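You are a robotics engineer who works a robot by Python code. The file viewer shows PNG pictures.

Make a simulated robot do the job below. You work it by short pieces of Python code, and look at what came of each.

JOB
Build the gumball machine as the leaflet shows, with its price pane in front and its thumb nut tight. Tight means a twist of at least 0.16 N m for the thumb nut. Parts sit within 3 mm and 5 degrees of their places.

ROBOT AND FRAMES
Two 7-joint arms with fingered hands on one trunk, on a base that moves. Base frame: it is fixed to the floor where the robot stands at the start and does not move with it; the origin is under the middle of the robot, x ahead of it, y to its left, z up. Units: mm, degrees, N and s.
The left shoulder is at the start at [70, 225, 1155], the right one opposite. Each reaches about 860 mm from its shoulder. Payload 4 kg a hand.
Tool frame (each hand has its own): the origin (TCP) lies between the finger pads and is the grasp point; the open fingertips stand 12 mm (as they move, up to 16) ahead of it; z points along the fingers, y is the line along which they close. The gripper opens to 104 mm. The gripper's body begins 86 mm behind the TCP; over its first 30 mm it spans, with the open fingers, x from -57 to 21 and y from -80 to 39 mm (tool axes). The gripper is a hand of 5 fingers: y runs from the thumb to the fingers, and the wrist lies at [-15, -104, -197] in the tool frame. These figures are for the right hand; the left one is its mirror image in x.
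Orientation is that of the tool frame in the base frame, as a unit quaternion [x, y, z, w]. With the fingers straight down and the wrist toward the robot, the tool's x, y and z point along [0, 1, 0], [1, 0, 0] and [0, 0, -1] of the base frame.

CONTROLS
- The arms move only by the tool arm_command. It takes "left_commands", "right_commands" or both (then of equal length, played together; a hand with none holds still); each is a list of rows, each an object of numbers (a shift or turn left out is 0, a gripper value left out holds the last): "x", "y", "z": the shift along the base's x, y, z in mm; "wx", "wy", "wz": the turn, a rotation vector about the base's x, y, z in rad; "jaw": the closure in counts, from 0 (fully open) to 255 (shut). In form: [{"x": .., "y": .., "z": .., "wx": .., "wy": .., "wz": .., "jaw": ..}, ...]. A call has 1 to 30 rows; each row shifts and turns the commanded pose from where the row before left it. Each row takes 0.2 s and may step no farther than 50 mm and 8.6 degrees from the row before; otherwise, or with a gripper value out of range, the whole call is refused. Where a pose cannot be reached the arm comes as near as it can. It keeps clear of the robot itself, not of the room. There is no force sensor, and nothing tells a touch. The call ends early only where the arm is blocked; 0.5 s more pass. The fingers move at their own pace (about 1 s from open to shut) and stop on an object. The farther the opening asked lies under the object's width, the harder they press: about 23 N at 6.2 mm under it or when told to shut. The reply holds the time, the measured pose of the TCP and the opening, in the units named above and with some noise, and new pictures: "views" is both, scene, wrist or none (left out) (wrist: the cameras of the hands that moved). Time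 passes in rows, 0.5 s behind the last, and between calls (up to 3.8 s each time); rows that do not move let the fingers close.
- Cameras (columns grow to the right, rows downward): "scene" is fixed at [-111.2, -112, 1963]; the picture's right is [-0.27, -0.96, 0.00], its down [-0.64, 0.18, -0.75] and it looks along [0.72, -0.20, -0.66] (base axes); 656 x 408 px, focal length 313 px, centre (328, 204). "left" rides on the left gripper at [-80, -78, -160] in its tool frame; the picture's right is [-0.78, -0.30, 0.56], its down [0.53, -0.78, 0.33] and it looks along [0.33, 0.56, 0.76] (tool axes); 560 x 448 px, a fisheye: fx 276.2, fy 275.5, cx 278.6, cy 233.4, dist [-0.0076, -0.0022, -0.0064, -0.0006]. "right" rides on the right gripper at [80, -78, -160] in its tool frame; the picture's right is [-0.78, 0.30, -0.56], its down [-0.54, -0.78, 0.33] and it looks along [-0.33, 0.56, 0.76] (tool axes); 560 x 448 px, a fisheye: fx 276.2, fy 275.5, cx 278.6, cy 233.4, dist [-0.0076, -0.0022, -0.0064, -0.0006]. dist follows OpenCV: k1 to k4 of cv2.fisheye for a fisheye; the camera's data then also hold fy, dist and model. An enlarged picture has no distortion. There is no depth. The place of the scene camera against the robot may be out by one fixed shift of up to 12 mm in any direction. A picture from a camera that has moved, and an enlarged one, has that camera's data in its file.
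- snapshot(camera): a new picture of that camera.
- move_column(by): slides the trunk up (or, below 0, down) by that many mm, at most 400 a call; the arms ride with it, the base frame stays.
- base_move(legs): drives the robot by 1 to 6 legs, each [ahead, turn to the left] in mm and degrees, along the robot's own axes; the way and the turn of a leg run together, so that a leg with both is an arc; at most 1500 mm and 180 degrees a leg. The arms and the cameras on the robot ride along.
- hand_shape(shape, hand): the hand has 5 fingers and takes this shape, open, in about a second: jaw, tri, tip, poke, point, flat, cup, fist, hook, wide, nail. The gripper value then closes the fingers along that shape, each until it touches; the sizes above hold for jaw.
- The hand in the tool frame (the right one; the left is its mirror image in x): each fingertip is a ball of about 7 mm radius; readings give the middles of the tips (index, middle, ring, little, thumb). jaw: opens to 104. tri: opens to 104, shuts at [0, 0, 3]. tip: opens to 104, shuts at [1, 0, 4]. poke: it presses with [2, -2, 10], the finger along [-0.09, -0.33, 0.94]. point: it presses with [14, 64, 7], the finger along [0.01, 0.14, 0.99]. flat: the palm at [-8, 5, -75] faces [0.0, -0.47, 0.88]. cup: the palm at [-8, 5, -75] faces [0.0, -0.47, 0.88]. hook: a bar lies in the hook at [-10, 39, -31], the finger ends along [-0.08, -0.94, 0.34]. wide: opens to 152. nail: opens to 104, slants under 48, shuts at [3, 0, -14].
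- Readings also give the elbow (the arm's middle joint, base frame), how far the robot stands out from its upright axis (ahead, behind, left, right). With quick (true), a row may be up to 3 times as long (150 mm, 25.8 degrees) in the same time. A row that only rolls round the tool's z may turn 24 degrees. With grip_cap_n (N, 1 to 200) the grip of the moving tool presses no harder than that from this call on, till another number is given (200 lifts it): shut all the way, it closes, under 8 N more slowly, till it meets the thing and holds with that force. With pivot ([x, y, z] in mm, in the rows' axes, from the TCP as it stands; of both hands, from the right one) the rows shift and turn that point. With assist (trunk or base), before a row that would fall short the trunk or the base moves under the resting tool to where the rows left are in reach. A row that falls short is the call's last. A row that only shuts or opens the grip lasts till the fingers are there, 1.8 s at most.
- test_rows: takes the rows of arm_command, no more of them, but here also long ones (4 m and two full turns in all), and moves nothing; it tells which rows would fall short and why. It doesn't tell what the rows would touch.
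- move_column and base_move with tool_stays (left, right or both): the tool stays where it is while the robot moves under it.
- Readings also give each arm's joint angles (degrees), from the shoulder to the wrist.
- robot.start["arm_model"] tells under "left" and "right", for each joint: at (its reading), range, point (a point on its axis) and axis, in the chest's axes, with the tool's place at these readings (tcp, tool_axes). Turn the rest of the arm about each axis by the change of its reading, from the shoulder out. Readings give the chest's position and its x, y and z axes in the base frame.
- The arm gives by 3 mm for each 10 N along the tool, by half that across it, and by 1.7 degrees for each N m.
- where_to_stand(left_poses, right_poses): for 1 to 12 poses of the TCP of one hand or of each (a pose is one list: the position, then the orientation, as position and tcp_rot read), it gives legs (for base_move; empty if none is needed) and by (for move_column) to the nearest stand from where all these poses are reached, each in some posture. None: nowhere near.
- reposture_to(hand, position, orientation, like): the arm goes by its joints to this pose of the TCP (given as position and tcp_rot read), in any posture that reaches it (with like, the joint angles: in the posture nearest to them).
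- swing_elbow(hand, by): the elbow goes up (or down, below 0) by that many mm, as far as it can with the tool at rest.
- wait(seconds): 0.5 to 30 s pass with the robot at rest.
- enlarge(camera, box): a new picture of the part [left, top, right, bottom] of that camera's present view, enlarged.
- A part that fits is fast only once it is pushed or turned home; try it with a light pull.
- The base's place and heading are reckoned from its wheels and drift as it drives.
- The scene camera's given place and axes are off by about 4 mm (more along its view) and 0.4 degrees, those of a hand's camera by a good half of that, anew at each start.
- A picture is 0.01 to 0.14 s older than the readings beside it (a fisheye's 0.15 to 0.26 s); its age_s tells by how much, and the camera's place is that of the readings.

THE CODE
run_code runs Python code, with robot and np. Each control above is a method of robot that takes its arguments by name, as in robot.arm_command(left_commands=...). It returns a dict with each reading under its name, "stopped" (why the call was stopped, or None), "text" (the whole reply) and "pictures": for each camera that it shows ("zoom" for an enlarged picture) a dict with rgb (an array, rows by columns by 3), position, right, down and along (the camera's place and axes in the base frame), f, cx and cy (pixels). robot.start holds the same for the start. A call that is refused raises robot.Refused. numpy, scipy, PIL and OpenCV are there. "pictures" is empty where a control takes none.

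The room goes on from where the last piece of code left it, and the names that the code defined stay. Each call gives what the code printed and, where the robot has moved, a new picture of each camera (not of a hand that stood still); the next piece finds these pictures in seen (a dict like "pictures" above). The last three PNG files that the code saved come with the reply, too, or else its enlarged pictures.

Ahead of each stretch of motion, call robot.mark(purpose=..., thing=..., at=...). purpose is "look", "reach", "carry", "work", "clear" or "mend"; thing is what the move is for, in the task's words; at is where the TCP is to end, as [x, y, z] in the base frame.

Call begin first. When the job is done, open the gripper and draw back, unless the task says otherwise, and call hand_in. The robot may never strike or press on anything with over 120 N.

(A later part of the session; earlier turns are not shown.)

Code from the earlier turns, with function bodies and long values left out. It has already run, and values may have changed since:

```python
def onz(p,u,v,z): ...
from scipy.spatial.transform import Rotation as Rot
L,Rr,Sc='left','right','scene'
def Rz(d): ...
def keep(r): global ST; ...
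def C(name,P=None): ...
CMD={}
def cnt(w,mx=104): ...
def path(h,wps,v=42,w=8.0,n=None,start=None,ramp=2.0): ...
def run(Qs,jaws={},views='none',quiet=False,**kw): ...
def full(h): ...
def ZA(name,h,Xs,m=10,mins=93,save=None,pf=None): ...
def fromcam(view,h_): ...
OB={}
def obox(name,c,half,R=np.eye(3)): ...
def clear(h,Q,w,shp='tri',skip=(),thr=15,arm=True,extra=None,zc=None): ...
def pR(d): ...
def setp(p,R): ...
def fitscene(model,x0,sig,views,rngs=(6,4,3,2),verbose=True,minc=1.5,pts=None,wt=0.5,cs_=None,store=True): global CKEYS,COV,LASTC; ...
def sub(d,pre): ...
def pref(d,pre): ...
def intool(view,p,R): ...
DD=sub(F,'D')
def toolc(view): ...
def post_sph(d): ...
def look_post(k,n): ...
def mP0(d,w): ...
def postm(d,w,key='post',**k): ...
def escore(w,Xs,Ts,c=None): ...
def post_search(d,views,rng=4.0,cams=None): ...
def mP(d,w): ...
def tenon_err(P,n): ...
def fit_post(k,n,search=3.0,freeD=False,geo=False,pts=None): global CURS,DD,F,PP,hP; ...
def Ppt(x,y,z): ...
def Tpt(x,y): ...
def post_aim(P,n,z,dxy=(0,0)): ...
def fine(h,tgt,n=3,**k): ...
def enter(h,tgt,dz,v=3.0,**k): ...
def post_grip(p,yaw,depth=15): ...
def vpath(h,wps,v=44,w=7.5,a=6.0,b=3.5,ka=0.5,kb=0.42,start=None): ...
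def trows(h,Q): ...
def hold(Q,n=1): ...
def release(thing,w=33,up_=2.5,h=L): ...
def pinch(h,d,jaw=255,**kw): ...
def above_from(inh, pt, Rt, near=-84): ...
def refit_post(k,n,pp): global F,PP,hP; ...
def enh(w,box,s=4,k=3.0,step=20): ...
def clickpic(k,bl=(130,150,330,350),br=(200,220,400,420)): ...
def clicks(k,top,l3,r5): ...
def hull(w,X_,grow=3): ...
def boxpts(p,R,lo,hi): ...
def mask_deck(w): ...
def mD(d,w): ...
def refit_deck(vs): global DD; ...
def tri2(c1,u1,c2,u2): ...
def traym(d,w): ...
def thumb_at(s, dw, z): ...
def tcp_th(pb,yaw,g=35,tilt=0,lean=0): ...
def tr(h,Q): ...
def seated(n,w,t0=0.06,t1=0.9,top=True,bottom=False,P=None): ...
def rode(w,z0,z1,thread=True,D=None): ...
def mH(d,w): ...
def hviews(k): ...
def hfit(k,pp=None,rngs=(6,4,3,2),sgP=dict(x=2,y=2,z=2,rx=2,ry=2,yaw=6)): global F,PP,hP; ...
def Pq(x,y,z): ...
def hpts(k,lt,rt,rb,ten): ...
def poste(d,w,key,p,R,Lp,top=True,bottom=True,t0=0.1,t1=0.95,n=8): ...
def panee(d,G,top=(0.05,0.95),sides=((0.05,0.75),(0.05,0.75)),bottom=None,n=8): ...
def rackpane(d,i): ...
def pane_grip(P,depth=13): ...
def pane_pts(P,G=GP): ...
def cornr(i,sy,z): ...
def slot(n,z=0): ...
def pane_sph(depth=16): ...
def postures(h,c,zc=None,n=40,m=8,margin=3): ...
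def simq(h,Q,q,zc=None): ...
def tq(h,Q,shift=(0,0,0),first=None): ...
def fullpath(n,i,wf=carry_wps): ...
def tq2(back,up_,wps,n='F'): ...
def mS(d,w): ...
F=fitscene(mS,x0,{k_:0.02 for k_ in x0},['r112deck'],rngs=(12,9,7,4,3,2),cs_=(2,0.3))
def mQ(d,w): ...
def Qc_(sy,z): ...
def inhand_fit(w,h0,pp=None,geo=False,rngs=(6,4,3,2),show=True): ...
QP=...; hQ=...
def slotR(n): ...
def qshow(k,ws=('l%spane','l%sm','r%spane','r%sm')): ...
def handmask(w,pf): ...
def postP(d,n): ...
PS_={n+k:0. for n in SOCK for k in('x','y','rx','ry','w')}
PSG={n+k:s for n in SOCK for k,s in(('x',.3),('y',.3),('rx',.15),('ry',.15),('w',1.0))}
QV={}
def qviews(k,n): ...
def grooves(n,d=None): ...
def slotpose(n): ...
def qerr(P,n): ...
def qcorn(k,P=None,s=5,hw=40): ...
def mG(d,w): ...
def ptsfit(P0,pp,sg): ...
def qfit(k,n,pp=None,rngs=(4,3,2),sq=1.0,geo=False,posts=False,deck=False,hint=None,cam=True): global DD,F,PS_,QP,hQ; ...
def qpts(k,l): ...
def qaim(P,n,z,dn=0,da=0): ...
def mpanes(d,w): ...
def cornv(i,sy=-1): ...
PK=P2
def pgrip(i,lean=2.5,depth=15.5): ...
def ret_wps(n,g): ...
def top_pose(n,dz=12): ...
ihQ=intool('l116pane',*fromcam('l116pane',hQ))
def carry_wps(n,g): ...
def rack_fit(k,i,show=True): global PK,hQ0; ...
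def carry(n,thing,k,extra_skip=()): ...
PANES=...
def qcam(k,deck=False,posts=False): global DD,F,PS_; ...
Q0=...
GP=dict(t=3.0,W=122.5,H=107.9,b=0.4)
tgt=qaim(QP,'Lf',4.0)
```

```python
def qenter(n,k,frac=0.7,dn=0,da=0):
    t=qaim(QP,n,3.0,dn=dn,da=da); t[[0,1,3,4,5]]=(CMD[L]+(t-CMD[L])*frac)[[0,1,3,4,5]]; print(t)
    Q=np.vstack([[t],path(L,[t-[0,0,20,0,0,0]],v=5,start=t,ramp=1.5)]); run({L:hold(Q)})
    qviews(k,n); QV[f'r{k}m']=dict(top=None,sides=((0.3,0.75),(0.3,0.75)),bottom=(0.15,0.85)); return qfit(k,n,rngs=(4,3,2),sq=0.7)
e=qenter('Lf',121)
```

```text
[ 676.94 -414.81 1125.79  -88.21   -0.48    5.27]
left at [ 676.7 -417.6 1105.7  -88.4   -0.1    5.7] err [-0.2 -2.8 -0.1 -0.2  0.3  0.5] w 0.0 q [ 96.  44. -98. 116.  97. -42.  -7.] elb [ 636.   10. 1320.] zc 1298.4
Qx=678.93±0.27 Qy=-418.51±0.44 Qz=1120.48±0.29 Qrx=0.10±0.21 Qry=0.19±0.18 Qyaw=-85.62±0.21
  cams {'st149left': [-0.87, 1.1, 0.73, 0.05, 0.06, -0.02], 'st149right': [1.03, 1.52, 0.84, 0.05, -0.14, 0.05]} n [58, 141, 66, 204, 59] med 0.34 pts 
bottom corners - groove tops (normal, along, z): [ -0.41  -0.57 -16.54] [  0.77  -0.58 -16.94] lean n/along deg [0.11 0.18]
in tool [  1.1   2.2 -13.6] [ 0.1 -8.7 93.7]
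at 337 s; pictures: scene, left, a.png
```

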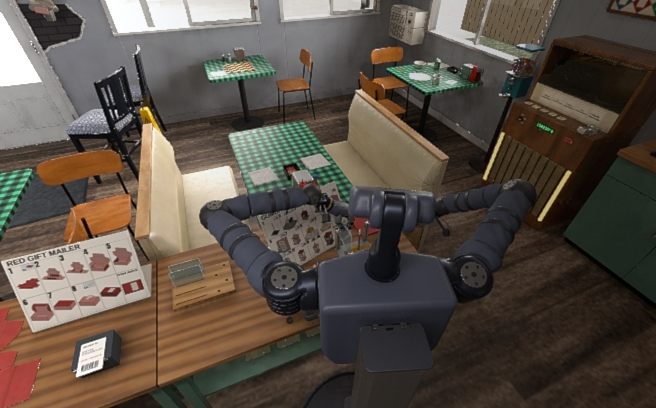

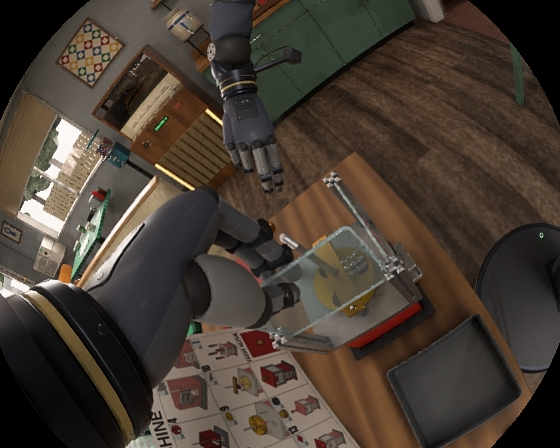

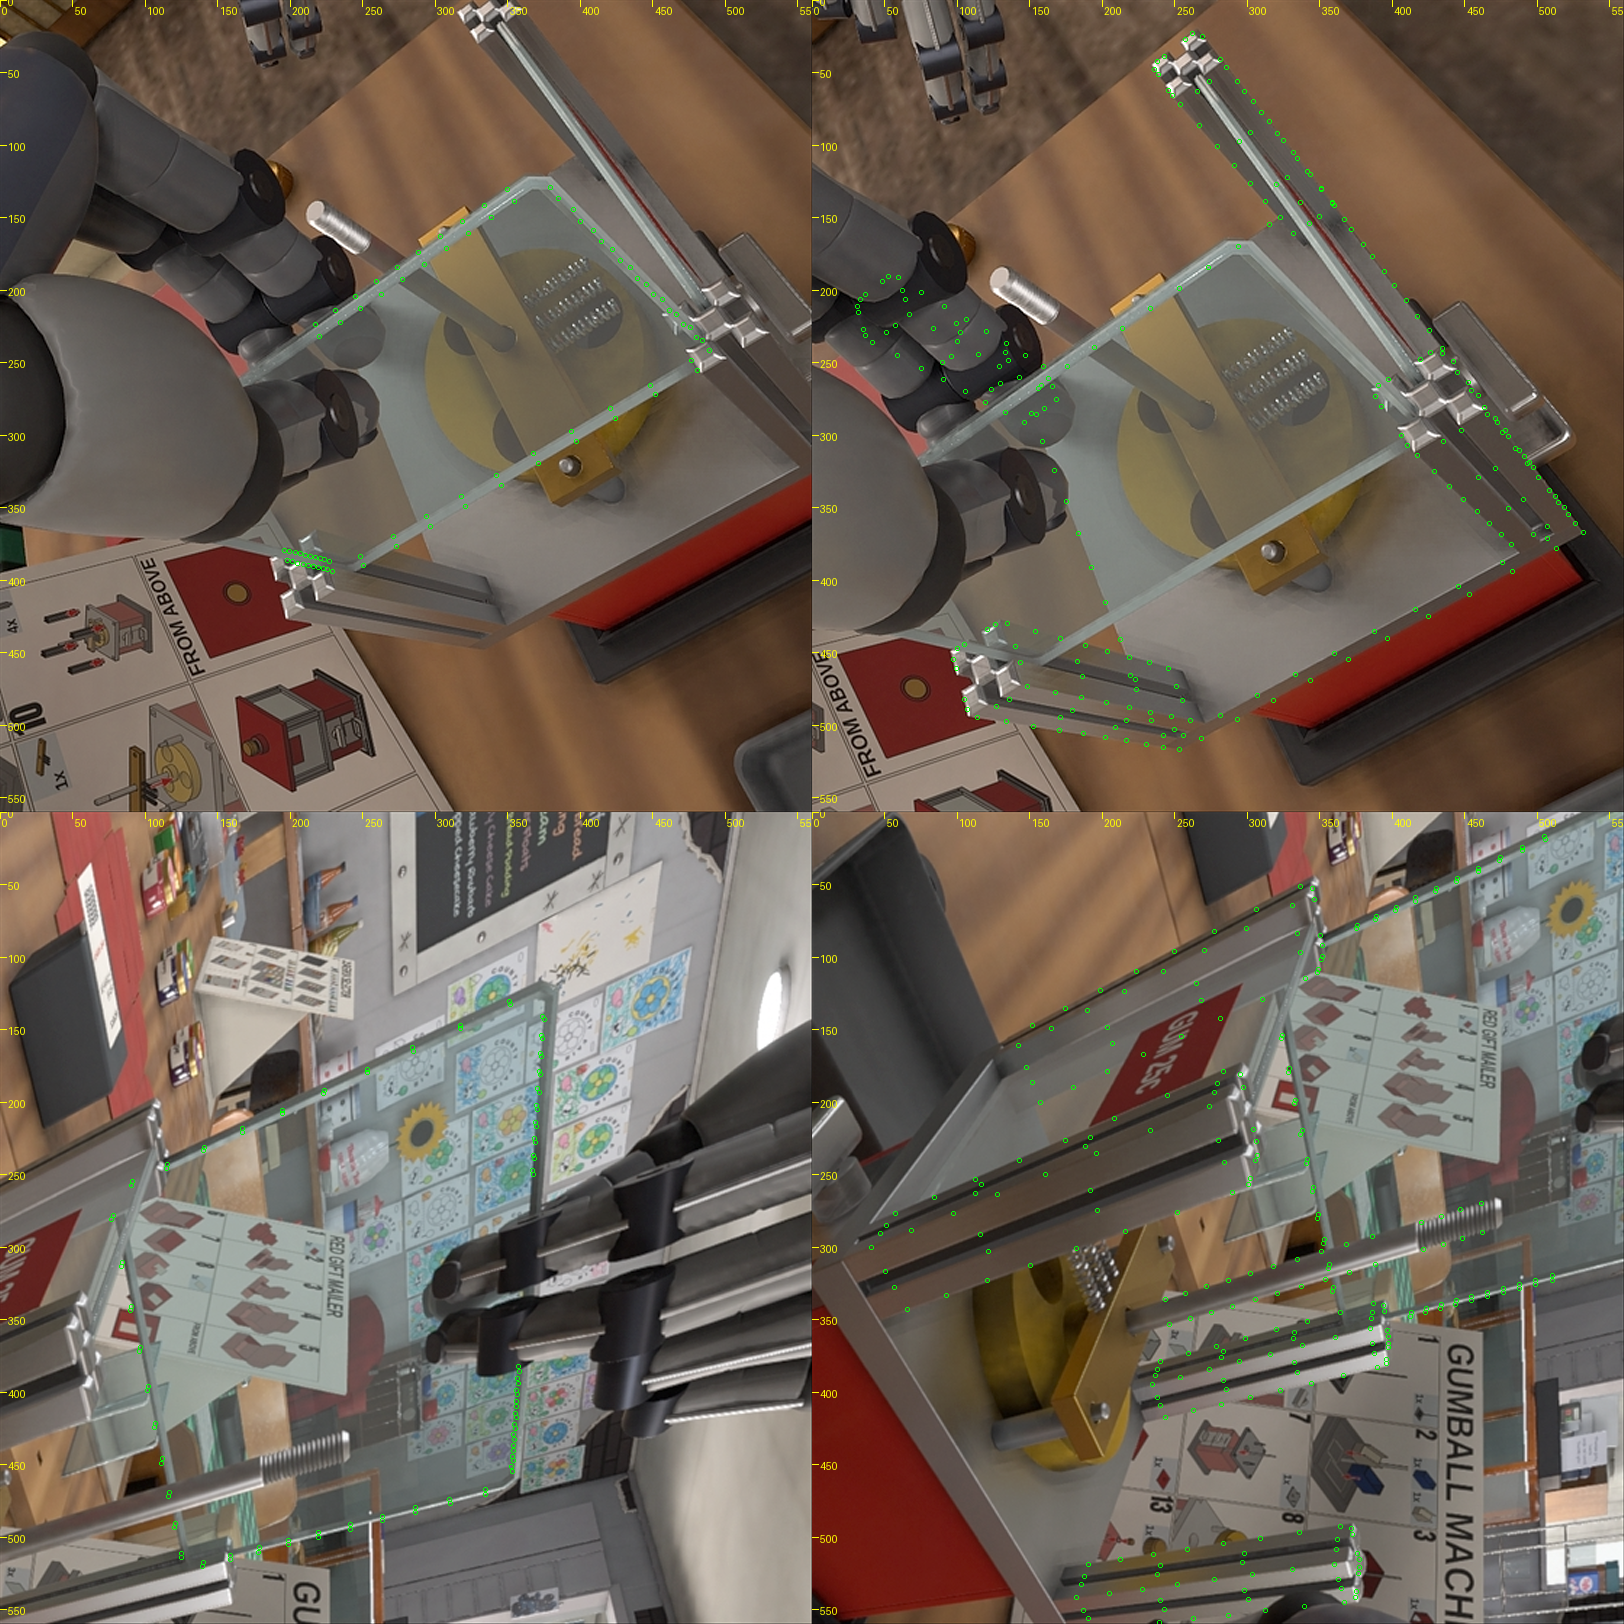

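```python
def qdown(n,k,e,extra=1.3):
    tg=CMD[L]+[0,0,-(108.8+e[2]+extra),0,0,0]; Q=vpath(L,[tg],v=14,a=7,b=3); clear(L,Q,3,thr=20); run({L:hold(Q)})
    qviews(k,n); QV[f'r{k}m']=dict(top=(0.08,0.3),sides=(None,None),bottom=(0.2,0.8)); QV[f'l{k}pane']=dict(top=(0.08,0.42),sides=(None,None),bottom=(0.15,0.9)); QV[f'r{k}pane']=dict(top=[(0.08,0.3),(0.65,0.9)],sides=(None,None),bottom=(0.2,0.8))
    return qfit(k,n,rngs=(4,3,2),sq=0.5)
e=qdown('Lf',122,e)
```

```text
clear: all > 20
left at [ 676.  -417.  1013.2  -88.4   -0.1    5.8] err [-0.9 -2.2  0.8 -0.2  0.3  0.6] w 0.0 q [  86.   43. -104.  113.   85.  -33.   -7.] elb [ 636.    3. 1278.] zc 1302.9
Qx=679.01±0.75 Qy=-418.13±0.43 Qz=1028.83±0.26 Qrx=-0.06±0.24 Qry=0.13±0.22 Qyaw=-85.62±0.33
  cams {'st150left': [-1.4, 0.15, 0.83, -0.04, 0.03, 0.01], 'st150right': [0.89, 1.46, 1.52, 0.08, -0.12, 0.04]} n [23, 126, 35, 185, 57] med 0.36 pts 
bottom corners - groove tops (normal, along, z): [  -0.47   -0.36 -108.24] [   0.69   -0.37 -108.53] lean n/along deg [-0.05  0.14]
in tool [  1.1   2.2 -13.6] [ 0.3 -8.7 93.7]
at 339 s; pictures: scene, left, a.png
```

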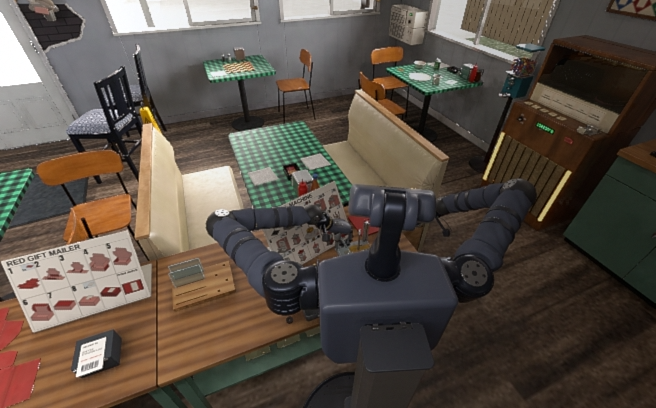

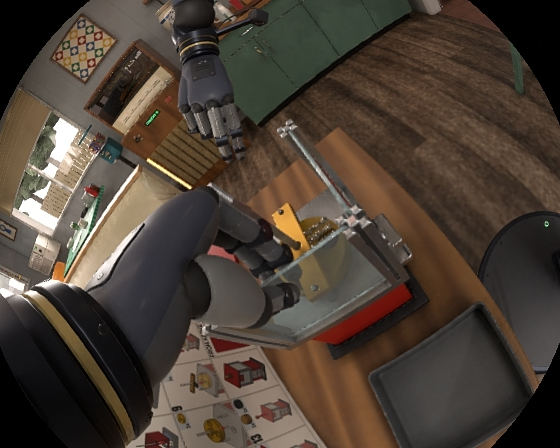

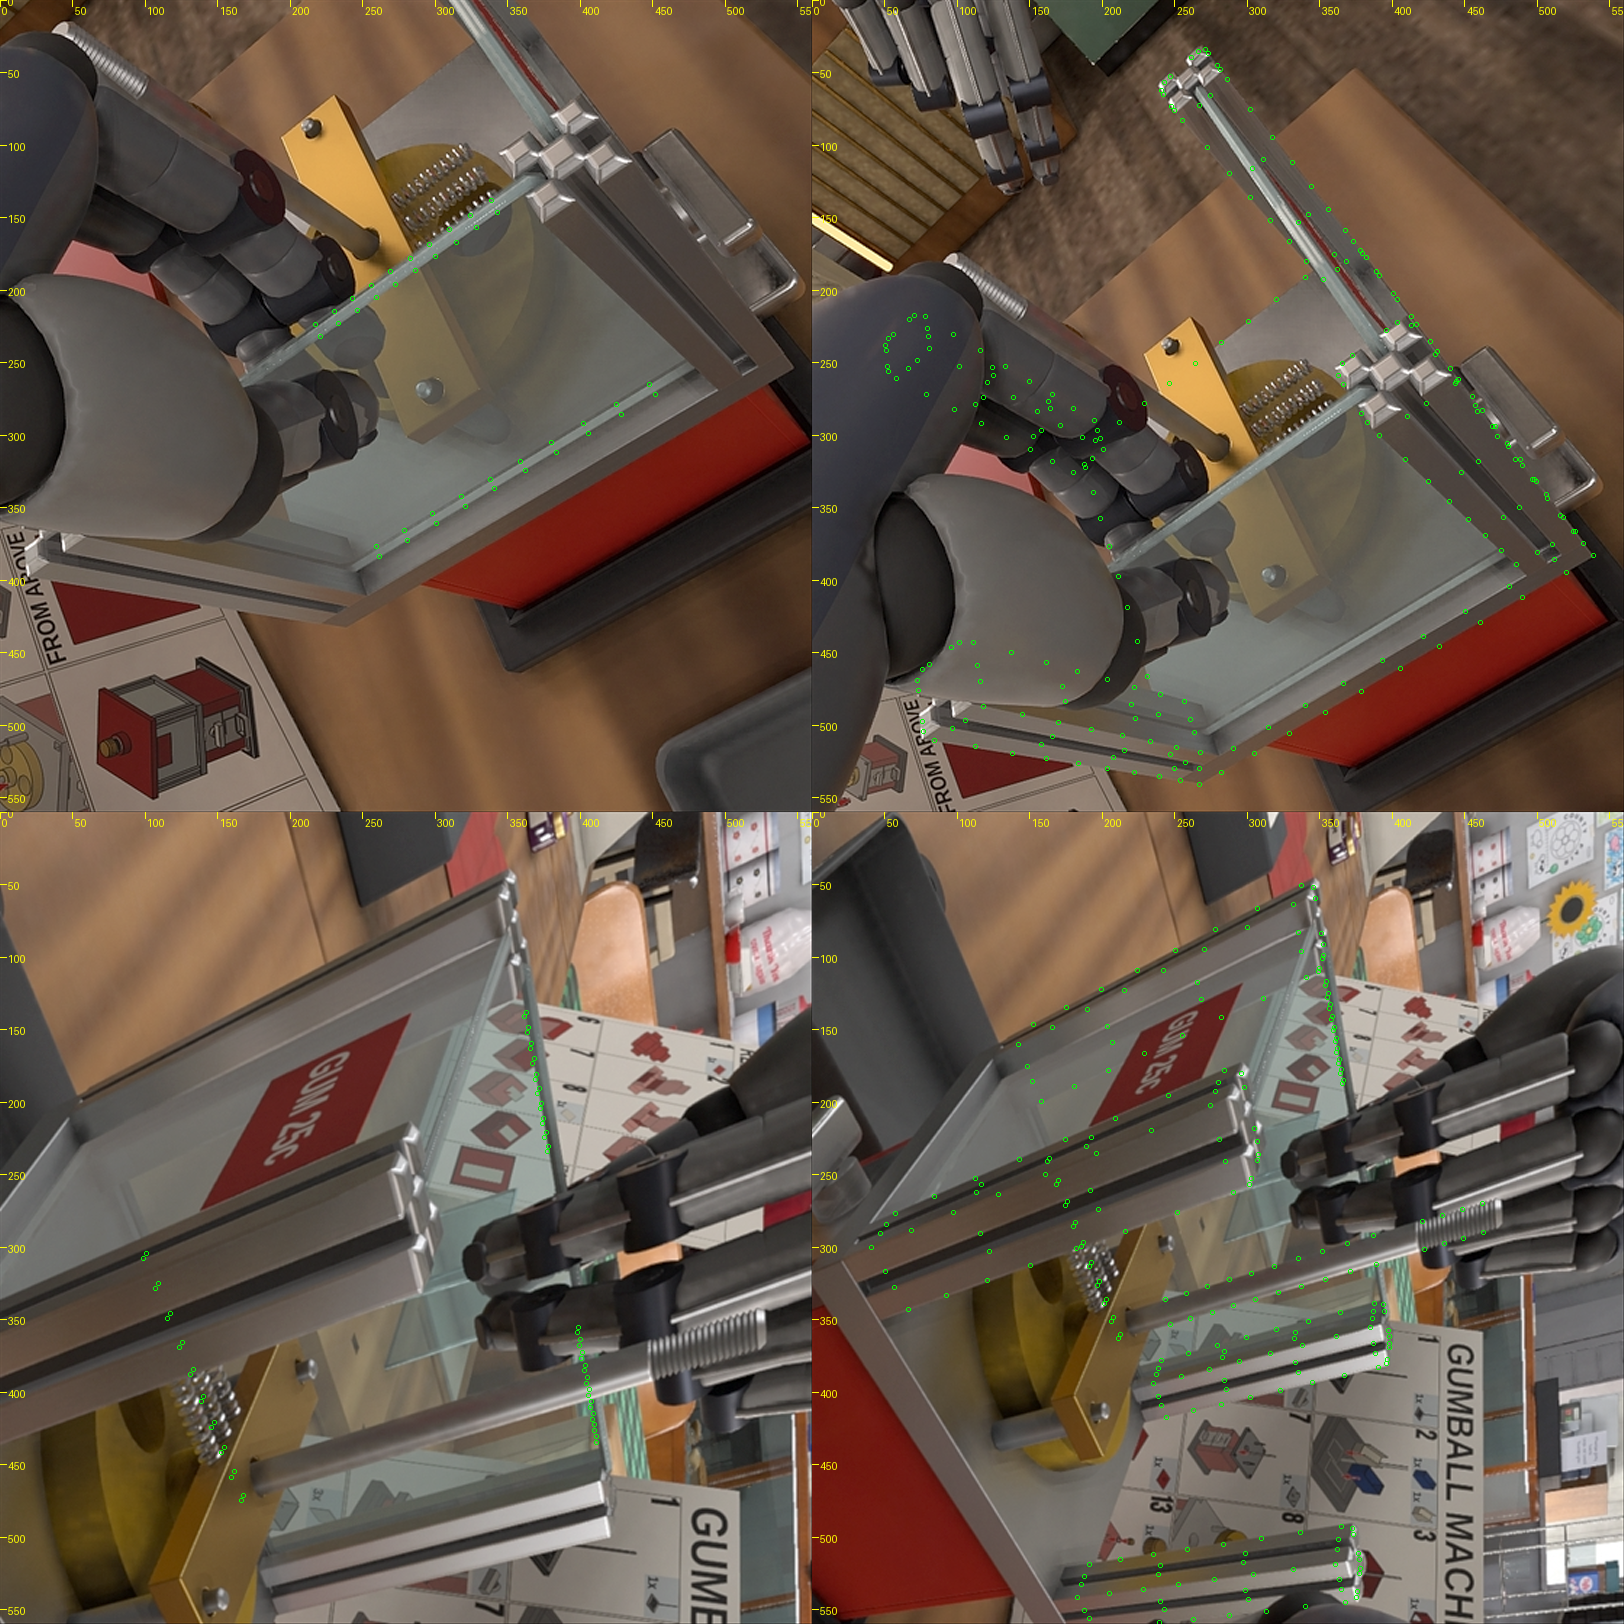

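```python
def qlet(n,thing,dz=1.3):
    keep(robot.arm_command(left_commands=[{'z':-dz},{'z':0.0}],views='none')); CMD[L]=CMD[L]+[0,0,-dz,0,0,0]
    release(thing,w=20,up_=0); m,Rs,_=slotpose(n); obox('pane'+n,m-[0,0,54],(1.5,62,54),Rs)
qlet('Lf','second pane')
# where the third and fourth panes stood in the last rack picture
c=C('l118all'); 
for i,uv in((1,(277,377)),(2,(216,268)),(3,(174,194))):
    Xc=onz(c,*uv,893.0); P=rackpane(dict(PK,**{f'dx{i}':0}),i); d=Rz(-P['yaw'])@(Xc-pR(P)[0]); print(i,d.round(1)); 
    if i>1: PK[f'dx{i}']=float(d[0])
g2=pgrip(2,lean=5)+[-1.5,0,0,0,0,0]
for i in PANES: p,R=pR(rackpane(PK,i)); obox(f'pane{i}',p+R@[0,0,-54],(1.5,62,54),R)
Qr=vpath(L,ret_wps('Lf',g2),v=47,a=9,b=4); clear(L,Qr,17,thr=15); print(g2,len(Qr),tq(L,Qr))
for n in('B','Rt'):
    Qc=vpath(L,carry_wps(n,g2),start=g2,v=44,a=6,b=4); clear(L,Qc,3,extra=pane_sph(),thr=20,skip=('pane2',)); print(n,len(Qc),tq(L,np.vstack([Qr[1::2],[g2],Qc[1::2],[top_pose(n)-[0,0,z,0,0,0] for z in(0,120)]])))
```

```text
left at [ 677.1 -416.9 1012.6  -88.5   -0.3    5.6] err [ 0.2 -2.1  1.5 -0.3  0.2  0.4] w 22.1 q [  85.   43. -104.  112.   85.  -33.   -7.] elb [ 637.    5. 1274.] zc 1301.5

1 [  3.7 -60.5  -0.2]
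2 [  2.8 -60.5  -0.2]
3 [ -3.  -59.8  -0.2]
clear: fing/paneLf 3@0, fing/pane3 6@22, fing/pane2 7@20, thumb/pane2 7@22, thumb/paneLf 10@0
[835.47 233.68 877.75   6.07   0.     5.  ] 23 ok
clear: held/rackb -6@0, held/pFR 12@24, held/table 13@0, fing/pane3 14@0, held/pFL 14@24, held/paneLf 19@24
B 25 ok
clear: held/rackb -6@0, held/pNR 12@26, held/table 13@0, fing/pane3 14@0, held/pFR 14@26, held/rod 18@20, held/paneF 19@26
Rt 27 ok
at 341 s; pictures: scene, left
```

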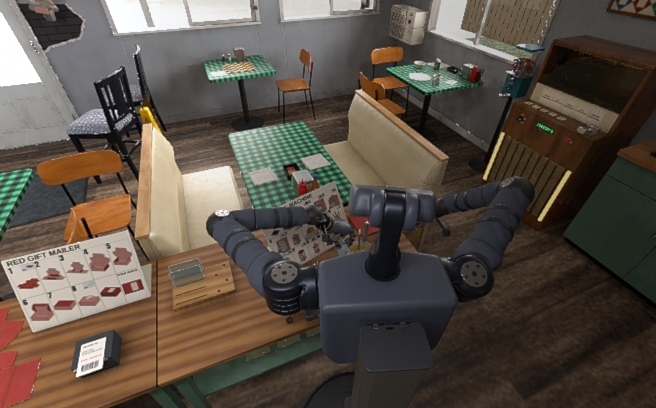

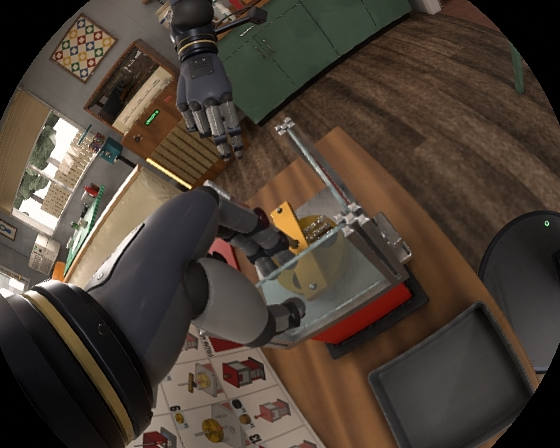

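```python
robot.mark(purpose='reach',thing='third pane',at=g2[:3].tolist())
r=run({L:hold(Qr)},{L:[cnt(22,102)]*6+[cnt(18,102)]}); print(r['left_fingertips'])
P2=rack_fit(123,2)
```

```text
left at [834.8 231.8 877.5   5.9   0.2   5.3] err [-0.7 -1.9 -0.2 -0.2  0.2  0.3] w 20.0 q [  58.   79. -102.   58.  146.  -11.  -41.] elb [ 477.  156. 1257.] zc 1300.7
[[-8.2, 15.6, 3.2], [7.4, 16.2, 3.2], [25.0, -6.8, -54.9], [36.4, -8.0, -62.1], [0.3, -17.0, 1.6]]
x=745.47±0.87 y=222.59±0.44 z=893.19±0.66 dx2=2.37±0.83 dx3=-2.69±0.88 dy2=0.27±0.37 dy3=-0.41±0.37
  cams {'st153left': [-0.0, 0.0, 0.0, 0.0, 0.0, 0.0]} n [45] med 0.25 pts 
[  1.5   2.2 -16.4]
at 346 s; pictures: scene, left, a.png
```

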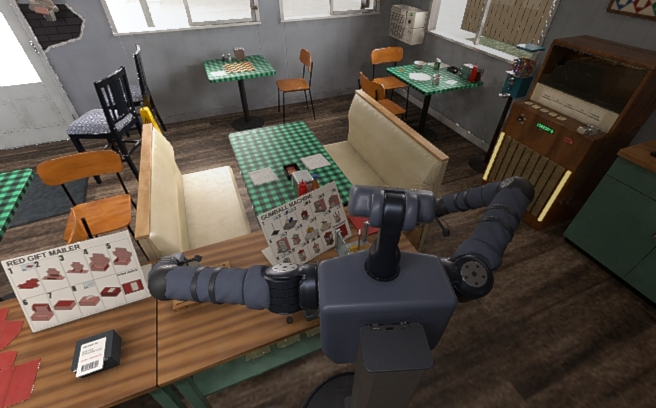

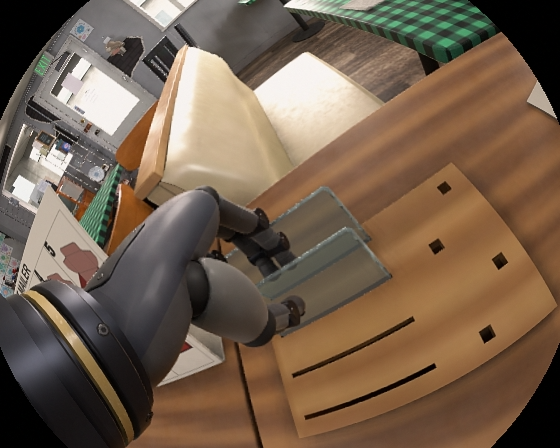

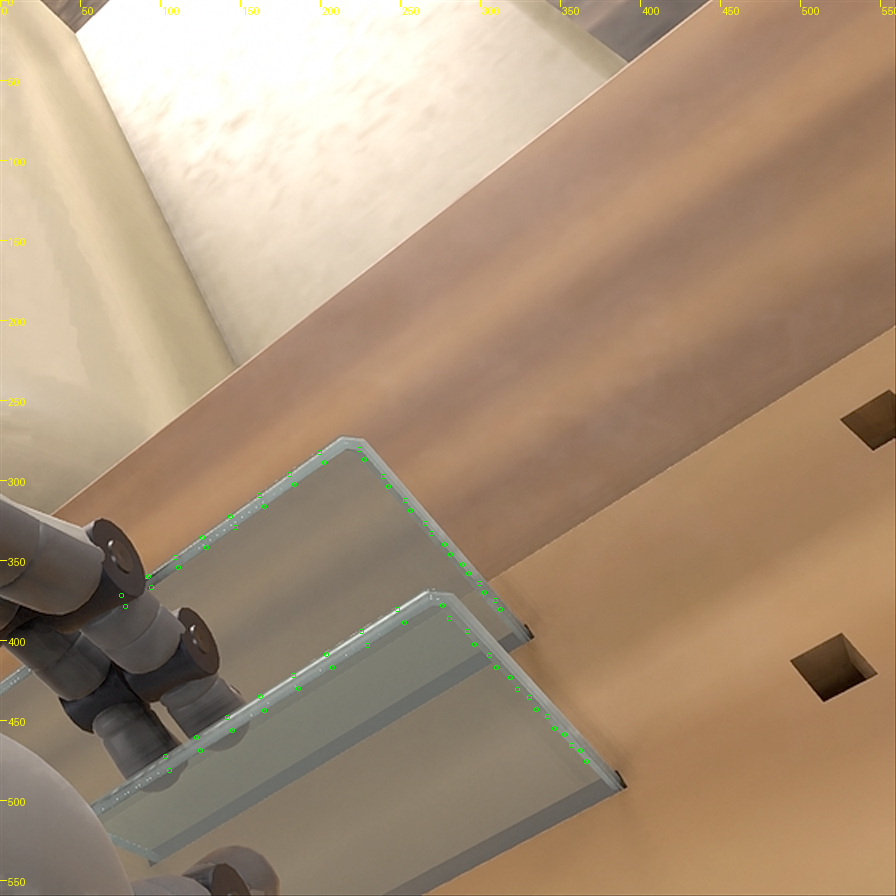

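```python
ihA=ihQ; ihB=intool('l121pane',*fromcam('l121pane',hQ))
ihQ=((ihA[0]+ihB[0])/2+[0.5,0.5,-1],Rot.from_matrix([ihA[1],ihB[1]]).mean().as_matrix())
if carry('B','third pane',124):
    del OB['pane2']; PANES=[3]
    qviews(124,'B'); Q0=qcam(124); qshow(124)
```

```text
ok 25
left at [834.7 231.7 877.7   5.9   0.2   5.3] err [-0.8 -2.  -0.  -0.2  0.2  0.3] w 0.0 q [  58.   79. -102.   58.  146.  -11.  -41.] elb [ 477.  156. 1257.] zc 1300.7
tips [[-7.7, 4.6, 3.2], [7.8, 5.0, 4.8], [24.7, -6.9, -59.9], [35.9, -7.0, -65.4], [0.6, -7.9, 2.7]] 
left at [ 751.4 -478.8 1133.6    3.6   -0.4    5.8] err [ 0.7 -0.6  0.   0.1  0.3  0.3] w 0.0 q [101.  12. -99. 102.  58. -94. 106.] elb [ 669. -168. 1361.] zc 1303.5
[[-7.4, 4.6, 3.8], [7.3, 3.7, 3.3], [24.6, -3.5, -65.8], [36.8, -6.6, -70.4], [-0.4, -7.5, 2.7]]

  cams {'st155left': [-0.06, -0.62, 0.23, -0.31, -0.15, -0.32], 'st155right': [1.0, 1.46, 1.13, 0.07, -0.12, 0.07]} n [177, 157, 55] med 0.34 pts
at 354 s; pictures: scene, left, a.png
```

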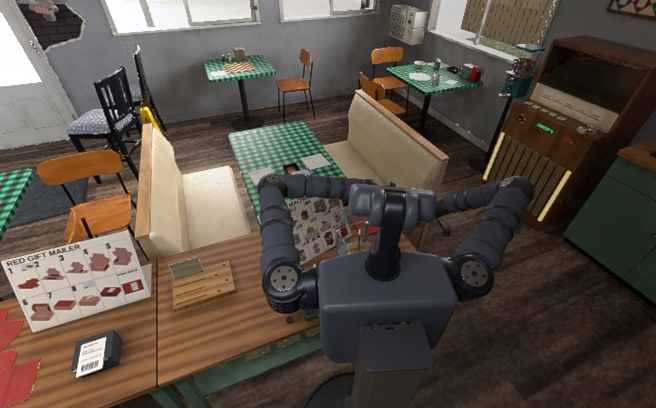

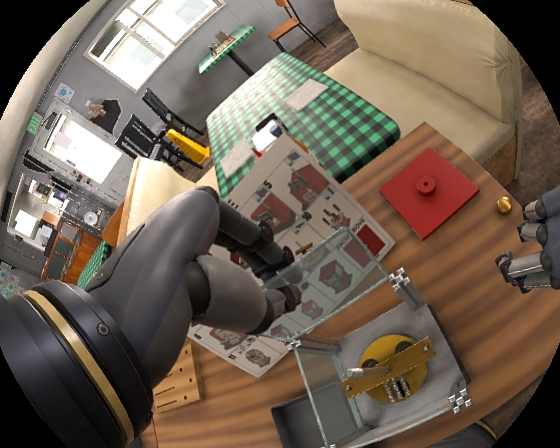

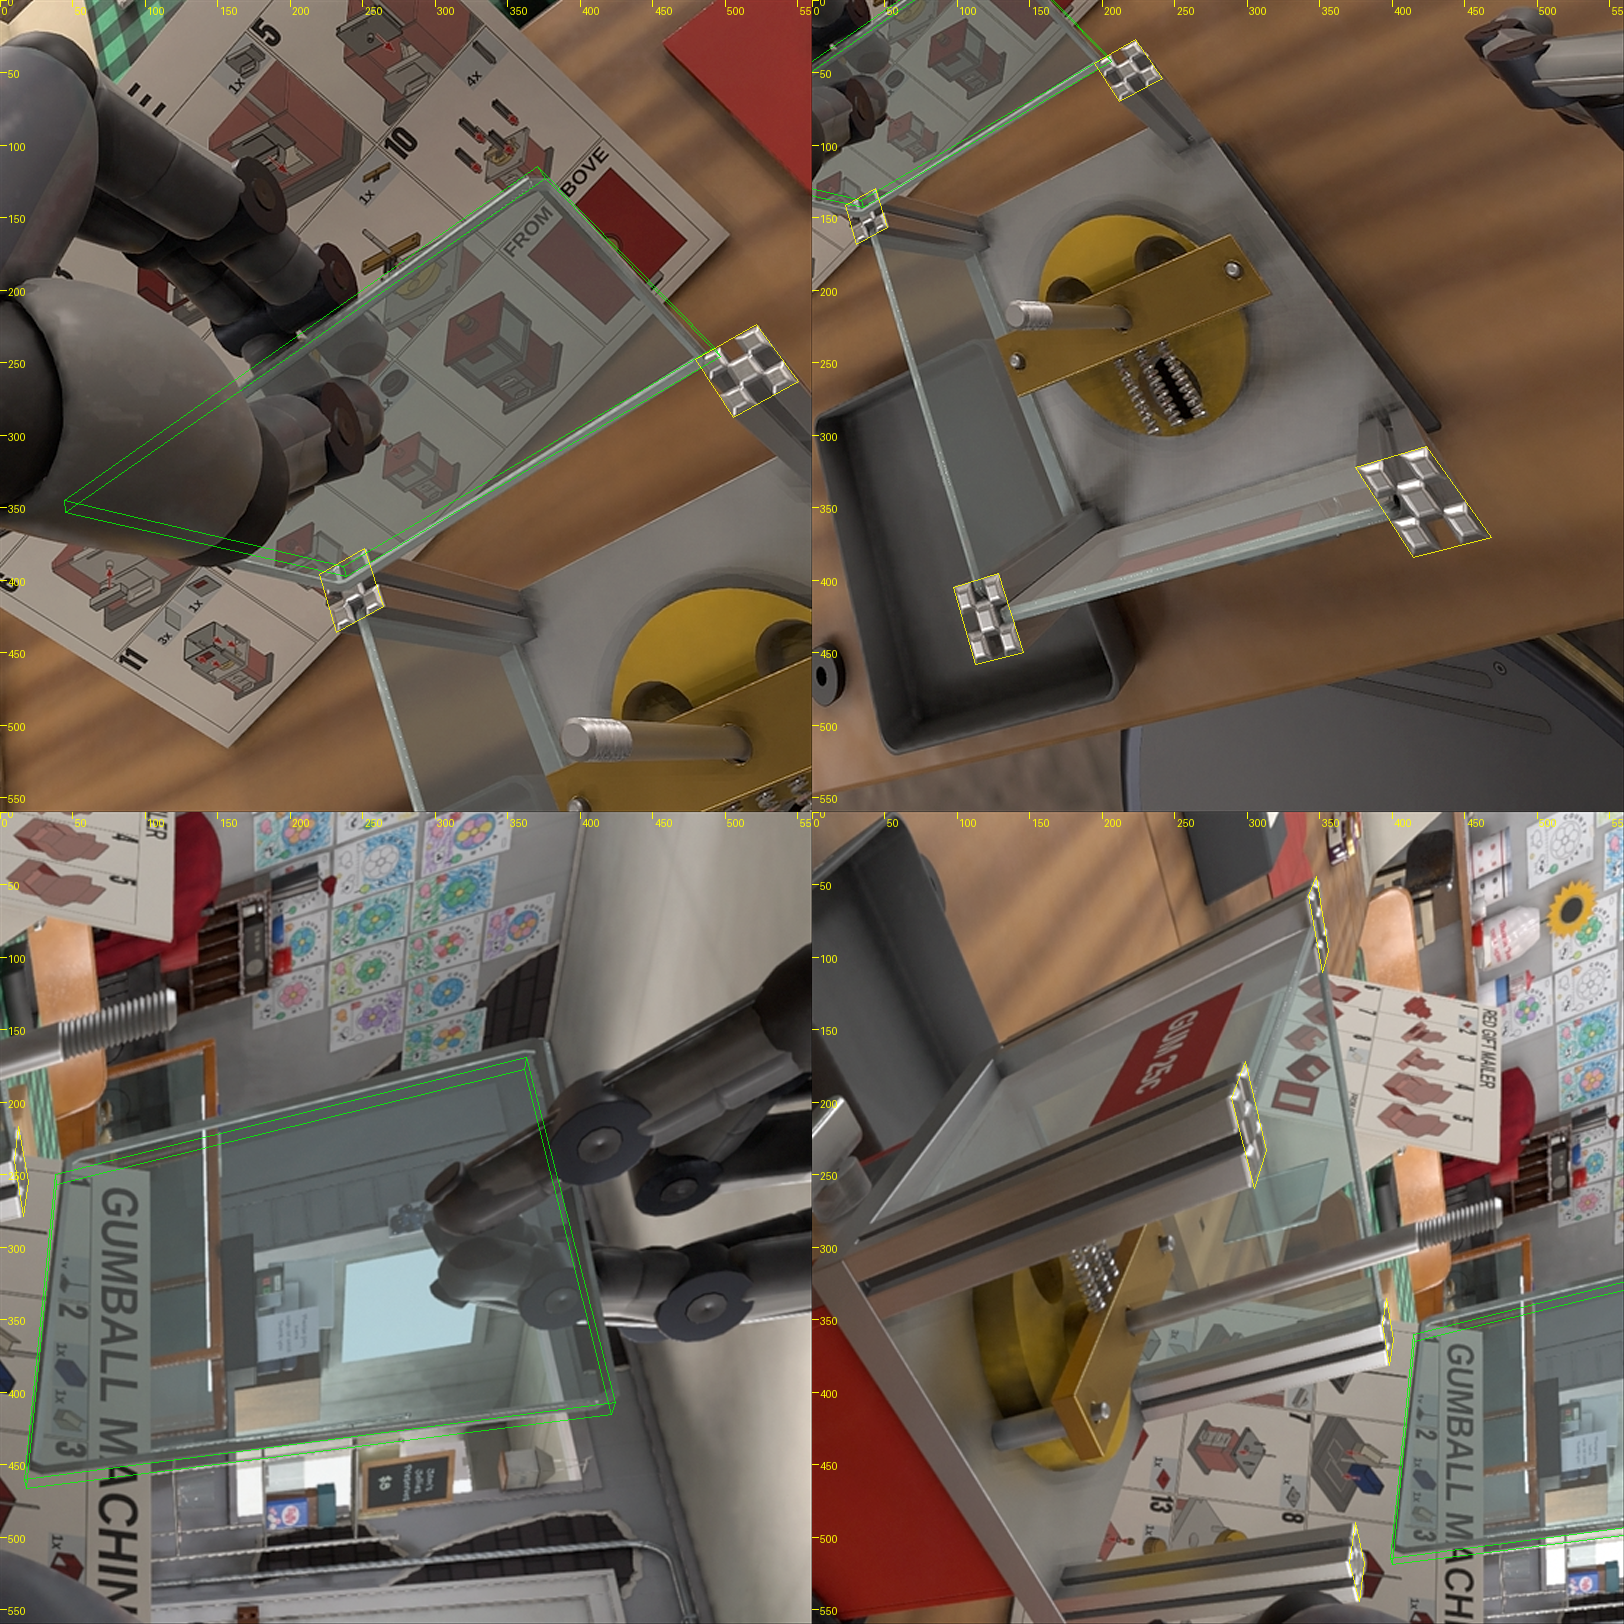

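```python
pf=full(L); ZA('l124lid',L,[[982+a*95,-662+b*95,790] for a in(1,-1) for b in(1,-1)],m=4,pf=pf); ZA('l124nut',L,[[850,-765,790]],pf=pf)
Q0=ptsfit(Q0,qpts(124,[(401,510),(420,352),(426,408),(376,157),(369,121),(494,246),(232,402)]),dict(x=4,y=4,z=4,rx=4,ry=4,yaw=5)); qerr(Q0,'B'); qcorn(124,Q0,s=8,hw=25)
```

```text
pts [ 2.8  1.4  1.7  0.2 -0.2 -0.5 -0.1  1.7  0.5  0.2 -8.1  0.4  1.9  2.9]
bottom corners - groove tops (normal, along, z): [ 3.63  0.81 11.28] [-2.9   0.61 13.6 ] lean n/along deg [-0.15 -1.09]
r124m -1 1 [403.8 511.4]
r124m 1 1 [421.7 352.2]
r124pane -1 0 [425.8 407.5]
r124pane 1 0 [375.9 158.7]
l124pane -1 0 [369.5 121.2]
l124pane -1 1 [485.9 246.4]
l124pane 1 1 [233.9 404.9]
at 354 s; pictures: a.png
```

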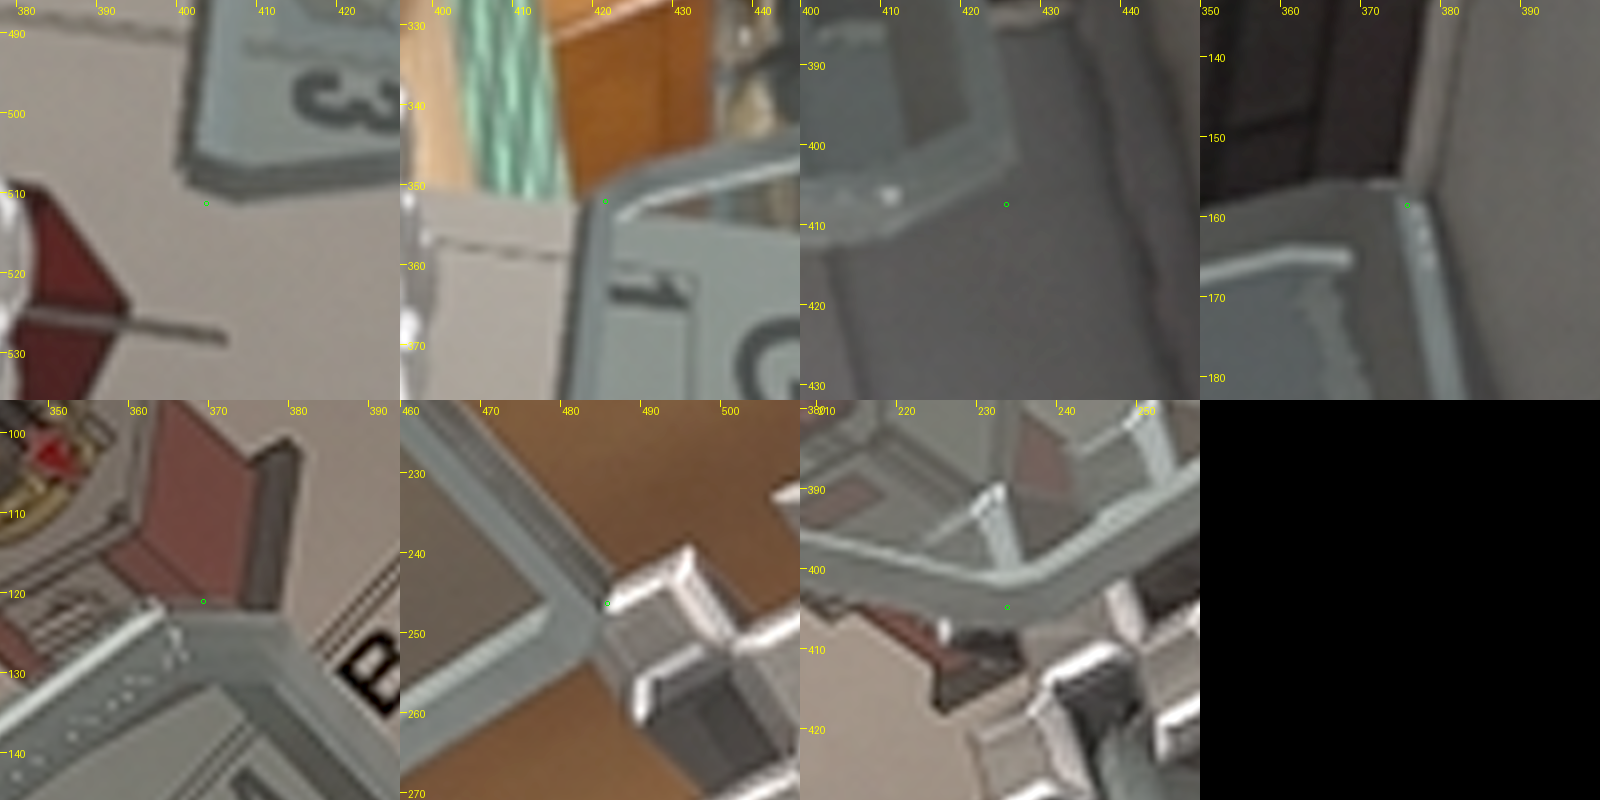

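```python
e=qfit(124,'B',qpts(124,[(401,509.5),(420,352),(425,405),(374.5,157.5),(371,122.5),(486,247.5),(234,405)]),cam=False,rngs=(3,2))
```

```text
pts [ 1.9  1.2  1.   0.1 -0.4  0.4  0.1  0.2 -0.3  1.5  0.4  0.2  0.1  0.3]
Qx=750.13±0.32 Qy=-479.39±0.37 Qz=1149.36±0.28 Qrx=1.14±0.13 Qry=-0.19±0.14 Qyaw=7.81±0.12
  cams {'st155left': [0.0, -0.3, 0.13, -0.37, -0.17, -0.34], 'st155right': [0.89, 1.58, 1.32, 0.03, -0.13, 0.04]} n [63, 182, 64, 209, 54] med 0.38 pts [ 2.   1.   1.  -0.   0.1  0.2  0.4 -0.  -0.3  0.9  0.4  0.2  0.   0.5]
bottom corners - groove tops (normal, along, z): [ 3.1   0.87 10.9 ] [-3.08  0.7  13.27] lean n/along deg [-0.28 -1.12]
in tool [  1.1  -0.6 -15.9] [  2.6 -11.1  91.5]
at 354 s; pictures: a.png
```

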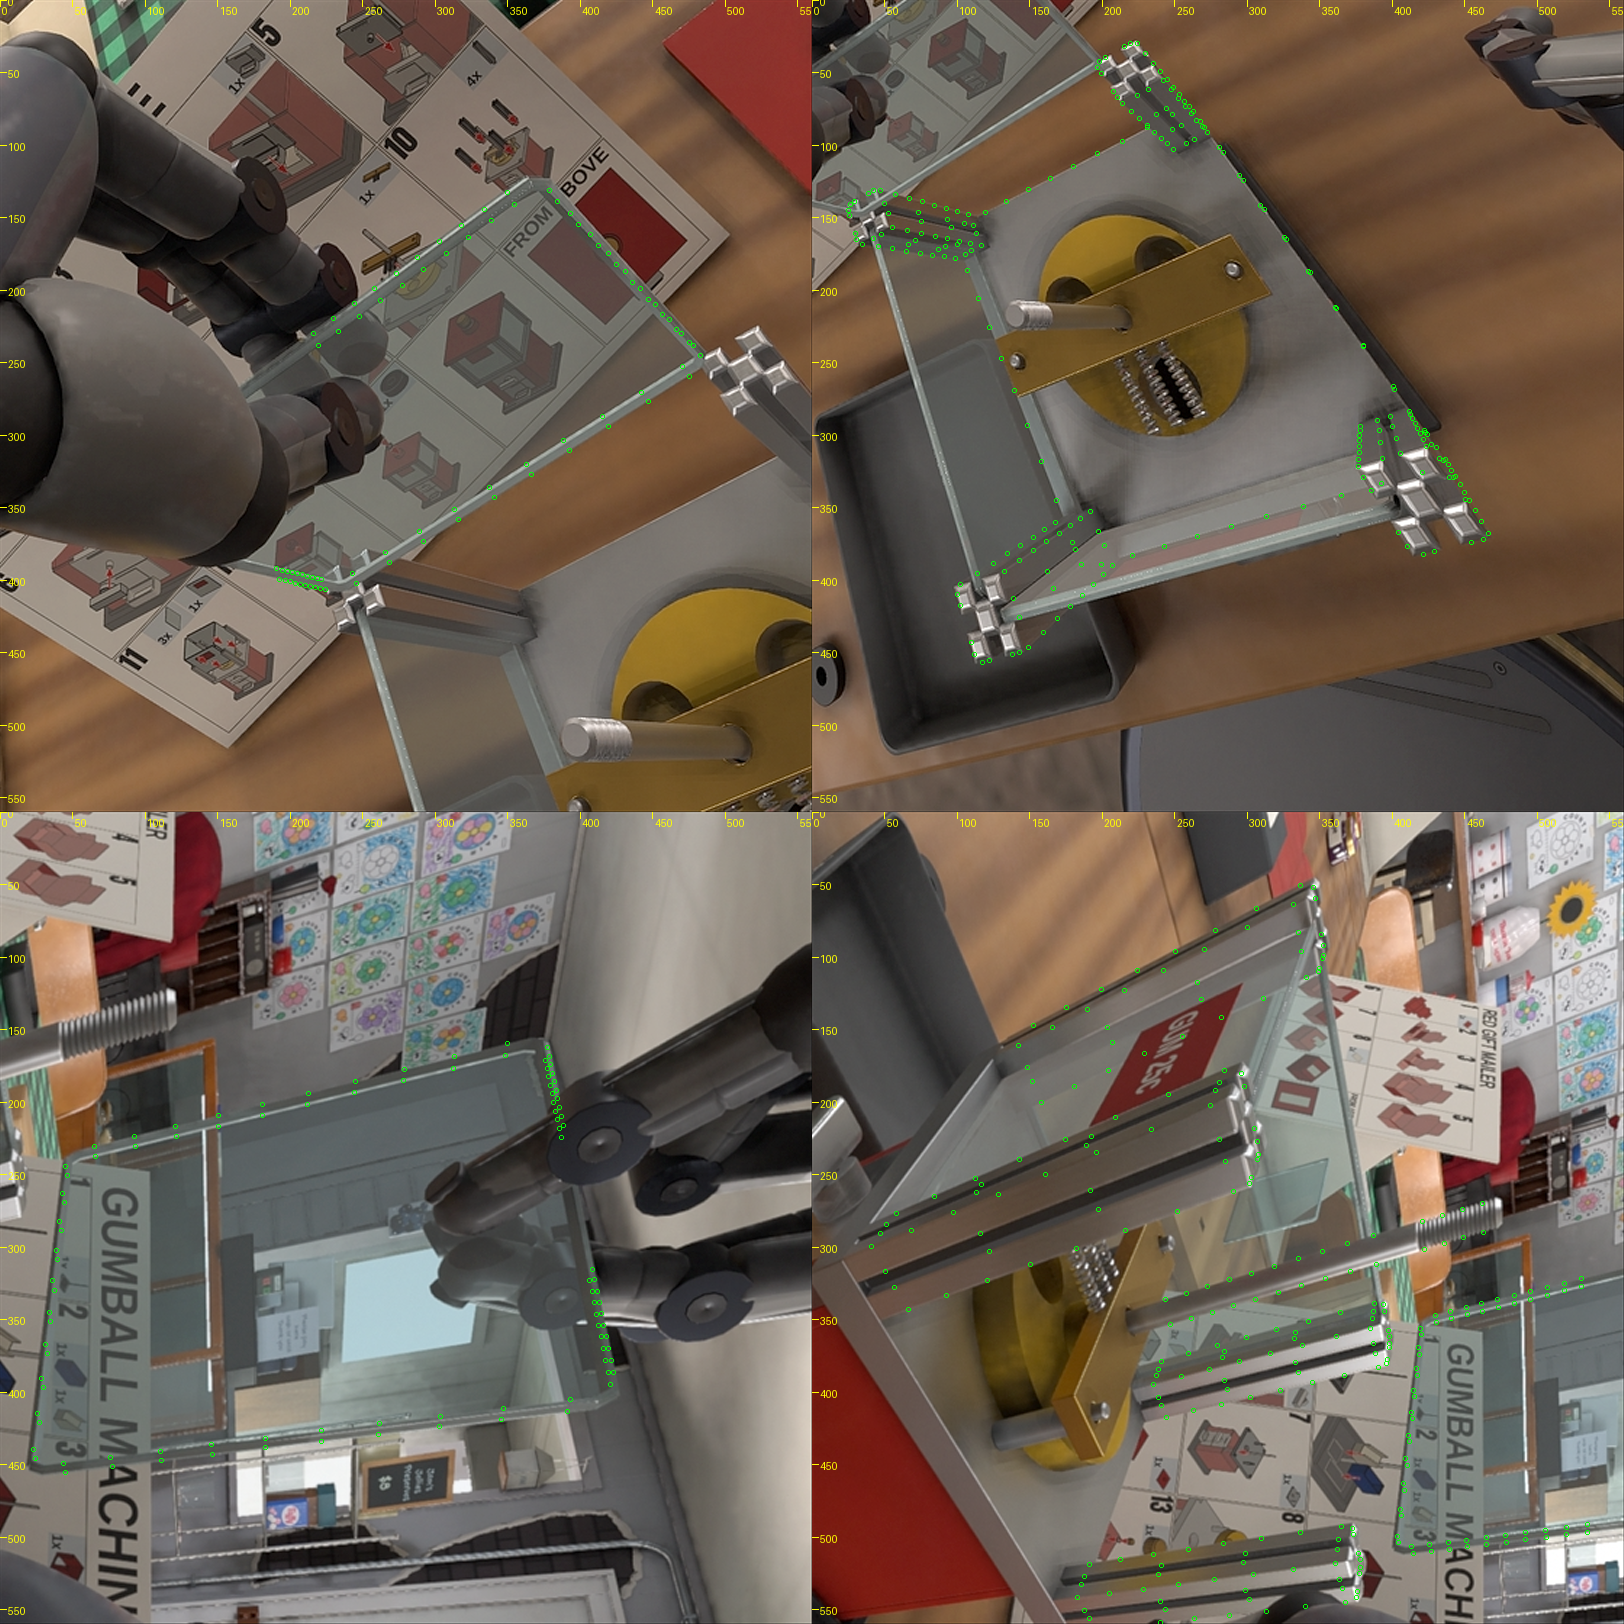

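```python
tgt=qaim(QP,'B',4.0); print(CMD[L],tgt)
fine(L,tgt,n=3)
qviews(125,'B'); e=qfit(125,'B',rngs=(4,3,2),sq=0.7)
```

```text
[ 750.73 -478.25 1133.57    3.46   -0.66    5.42] [ 751.13 -477.22 1125.48    0.67    0.47    5.16]
left at [ 749.  -479.1 1126.5    0.6    0.8    5.4] err [-2.1 -1.9  1.  -0.1  0.3  0.3] w 0.0 q [100.  14. -99. 104.  56. -91. 105.] elb [ 668. -155. 1356.] zc 1303.5
Qx=749.75±0.33 Qy=-478.34±0.35 Qz=1141.65±0.27 Qrx=-0.02±0.14 Qry=0.29±0.16 Qyaw=5.25±0.13
  cams {'st156left': [0.34, -1.43, 0.62, -0.12, -0.09, -0.04], 'st156right': [1.24, 1.41, 1.08, 0.09, -0.08, 0.07]} n [62, 164, 80, 200, 55] med 0.31 pts 
bottom corners - groove tops (normal, along, z): [-1.   -0.23  4.35] [-1.7  -0.23  4.37] lean n/along deg [ 0.29 -0.01]
in tool [  1.3  -0.6 -15.8] [  2.8 -11.2  91.6]
at 355 s; pictures: scene, left, a.png
```

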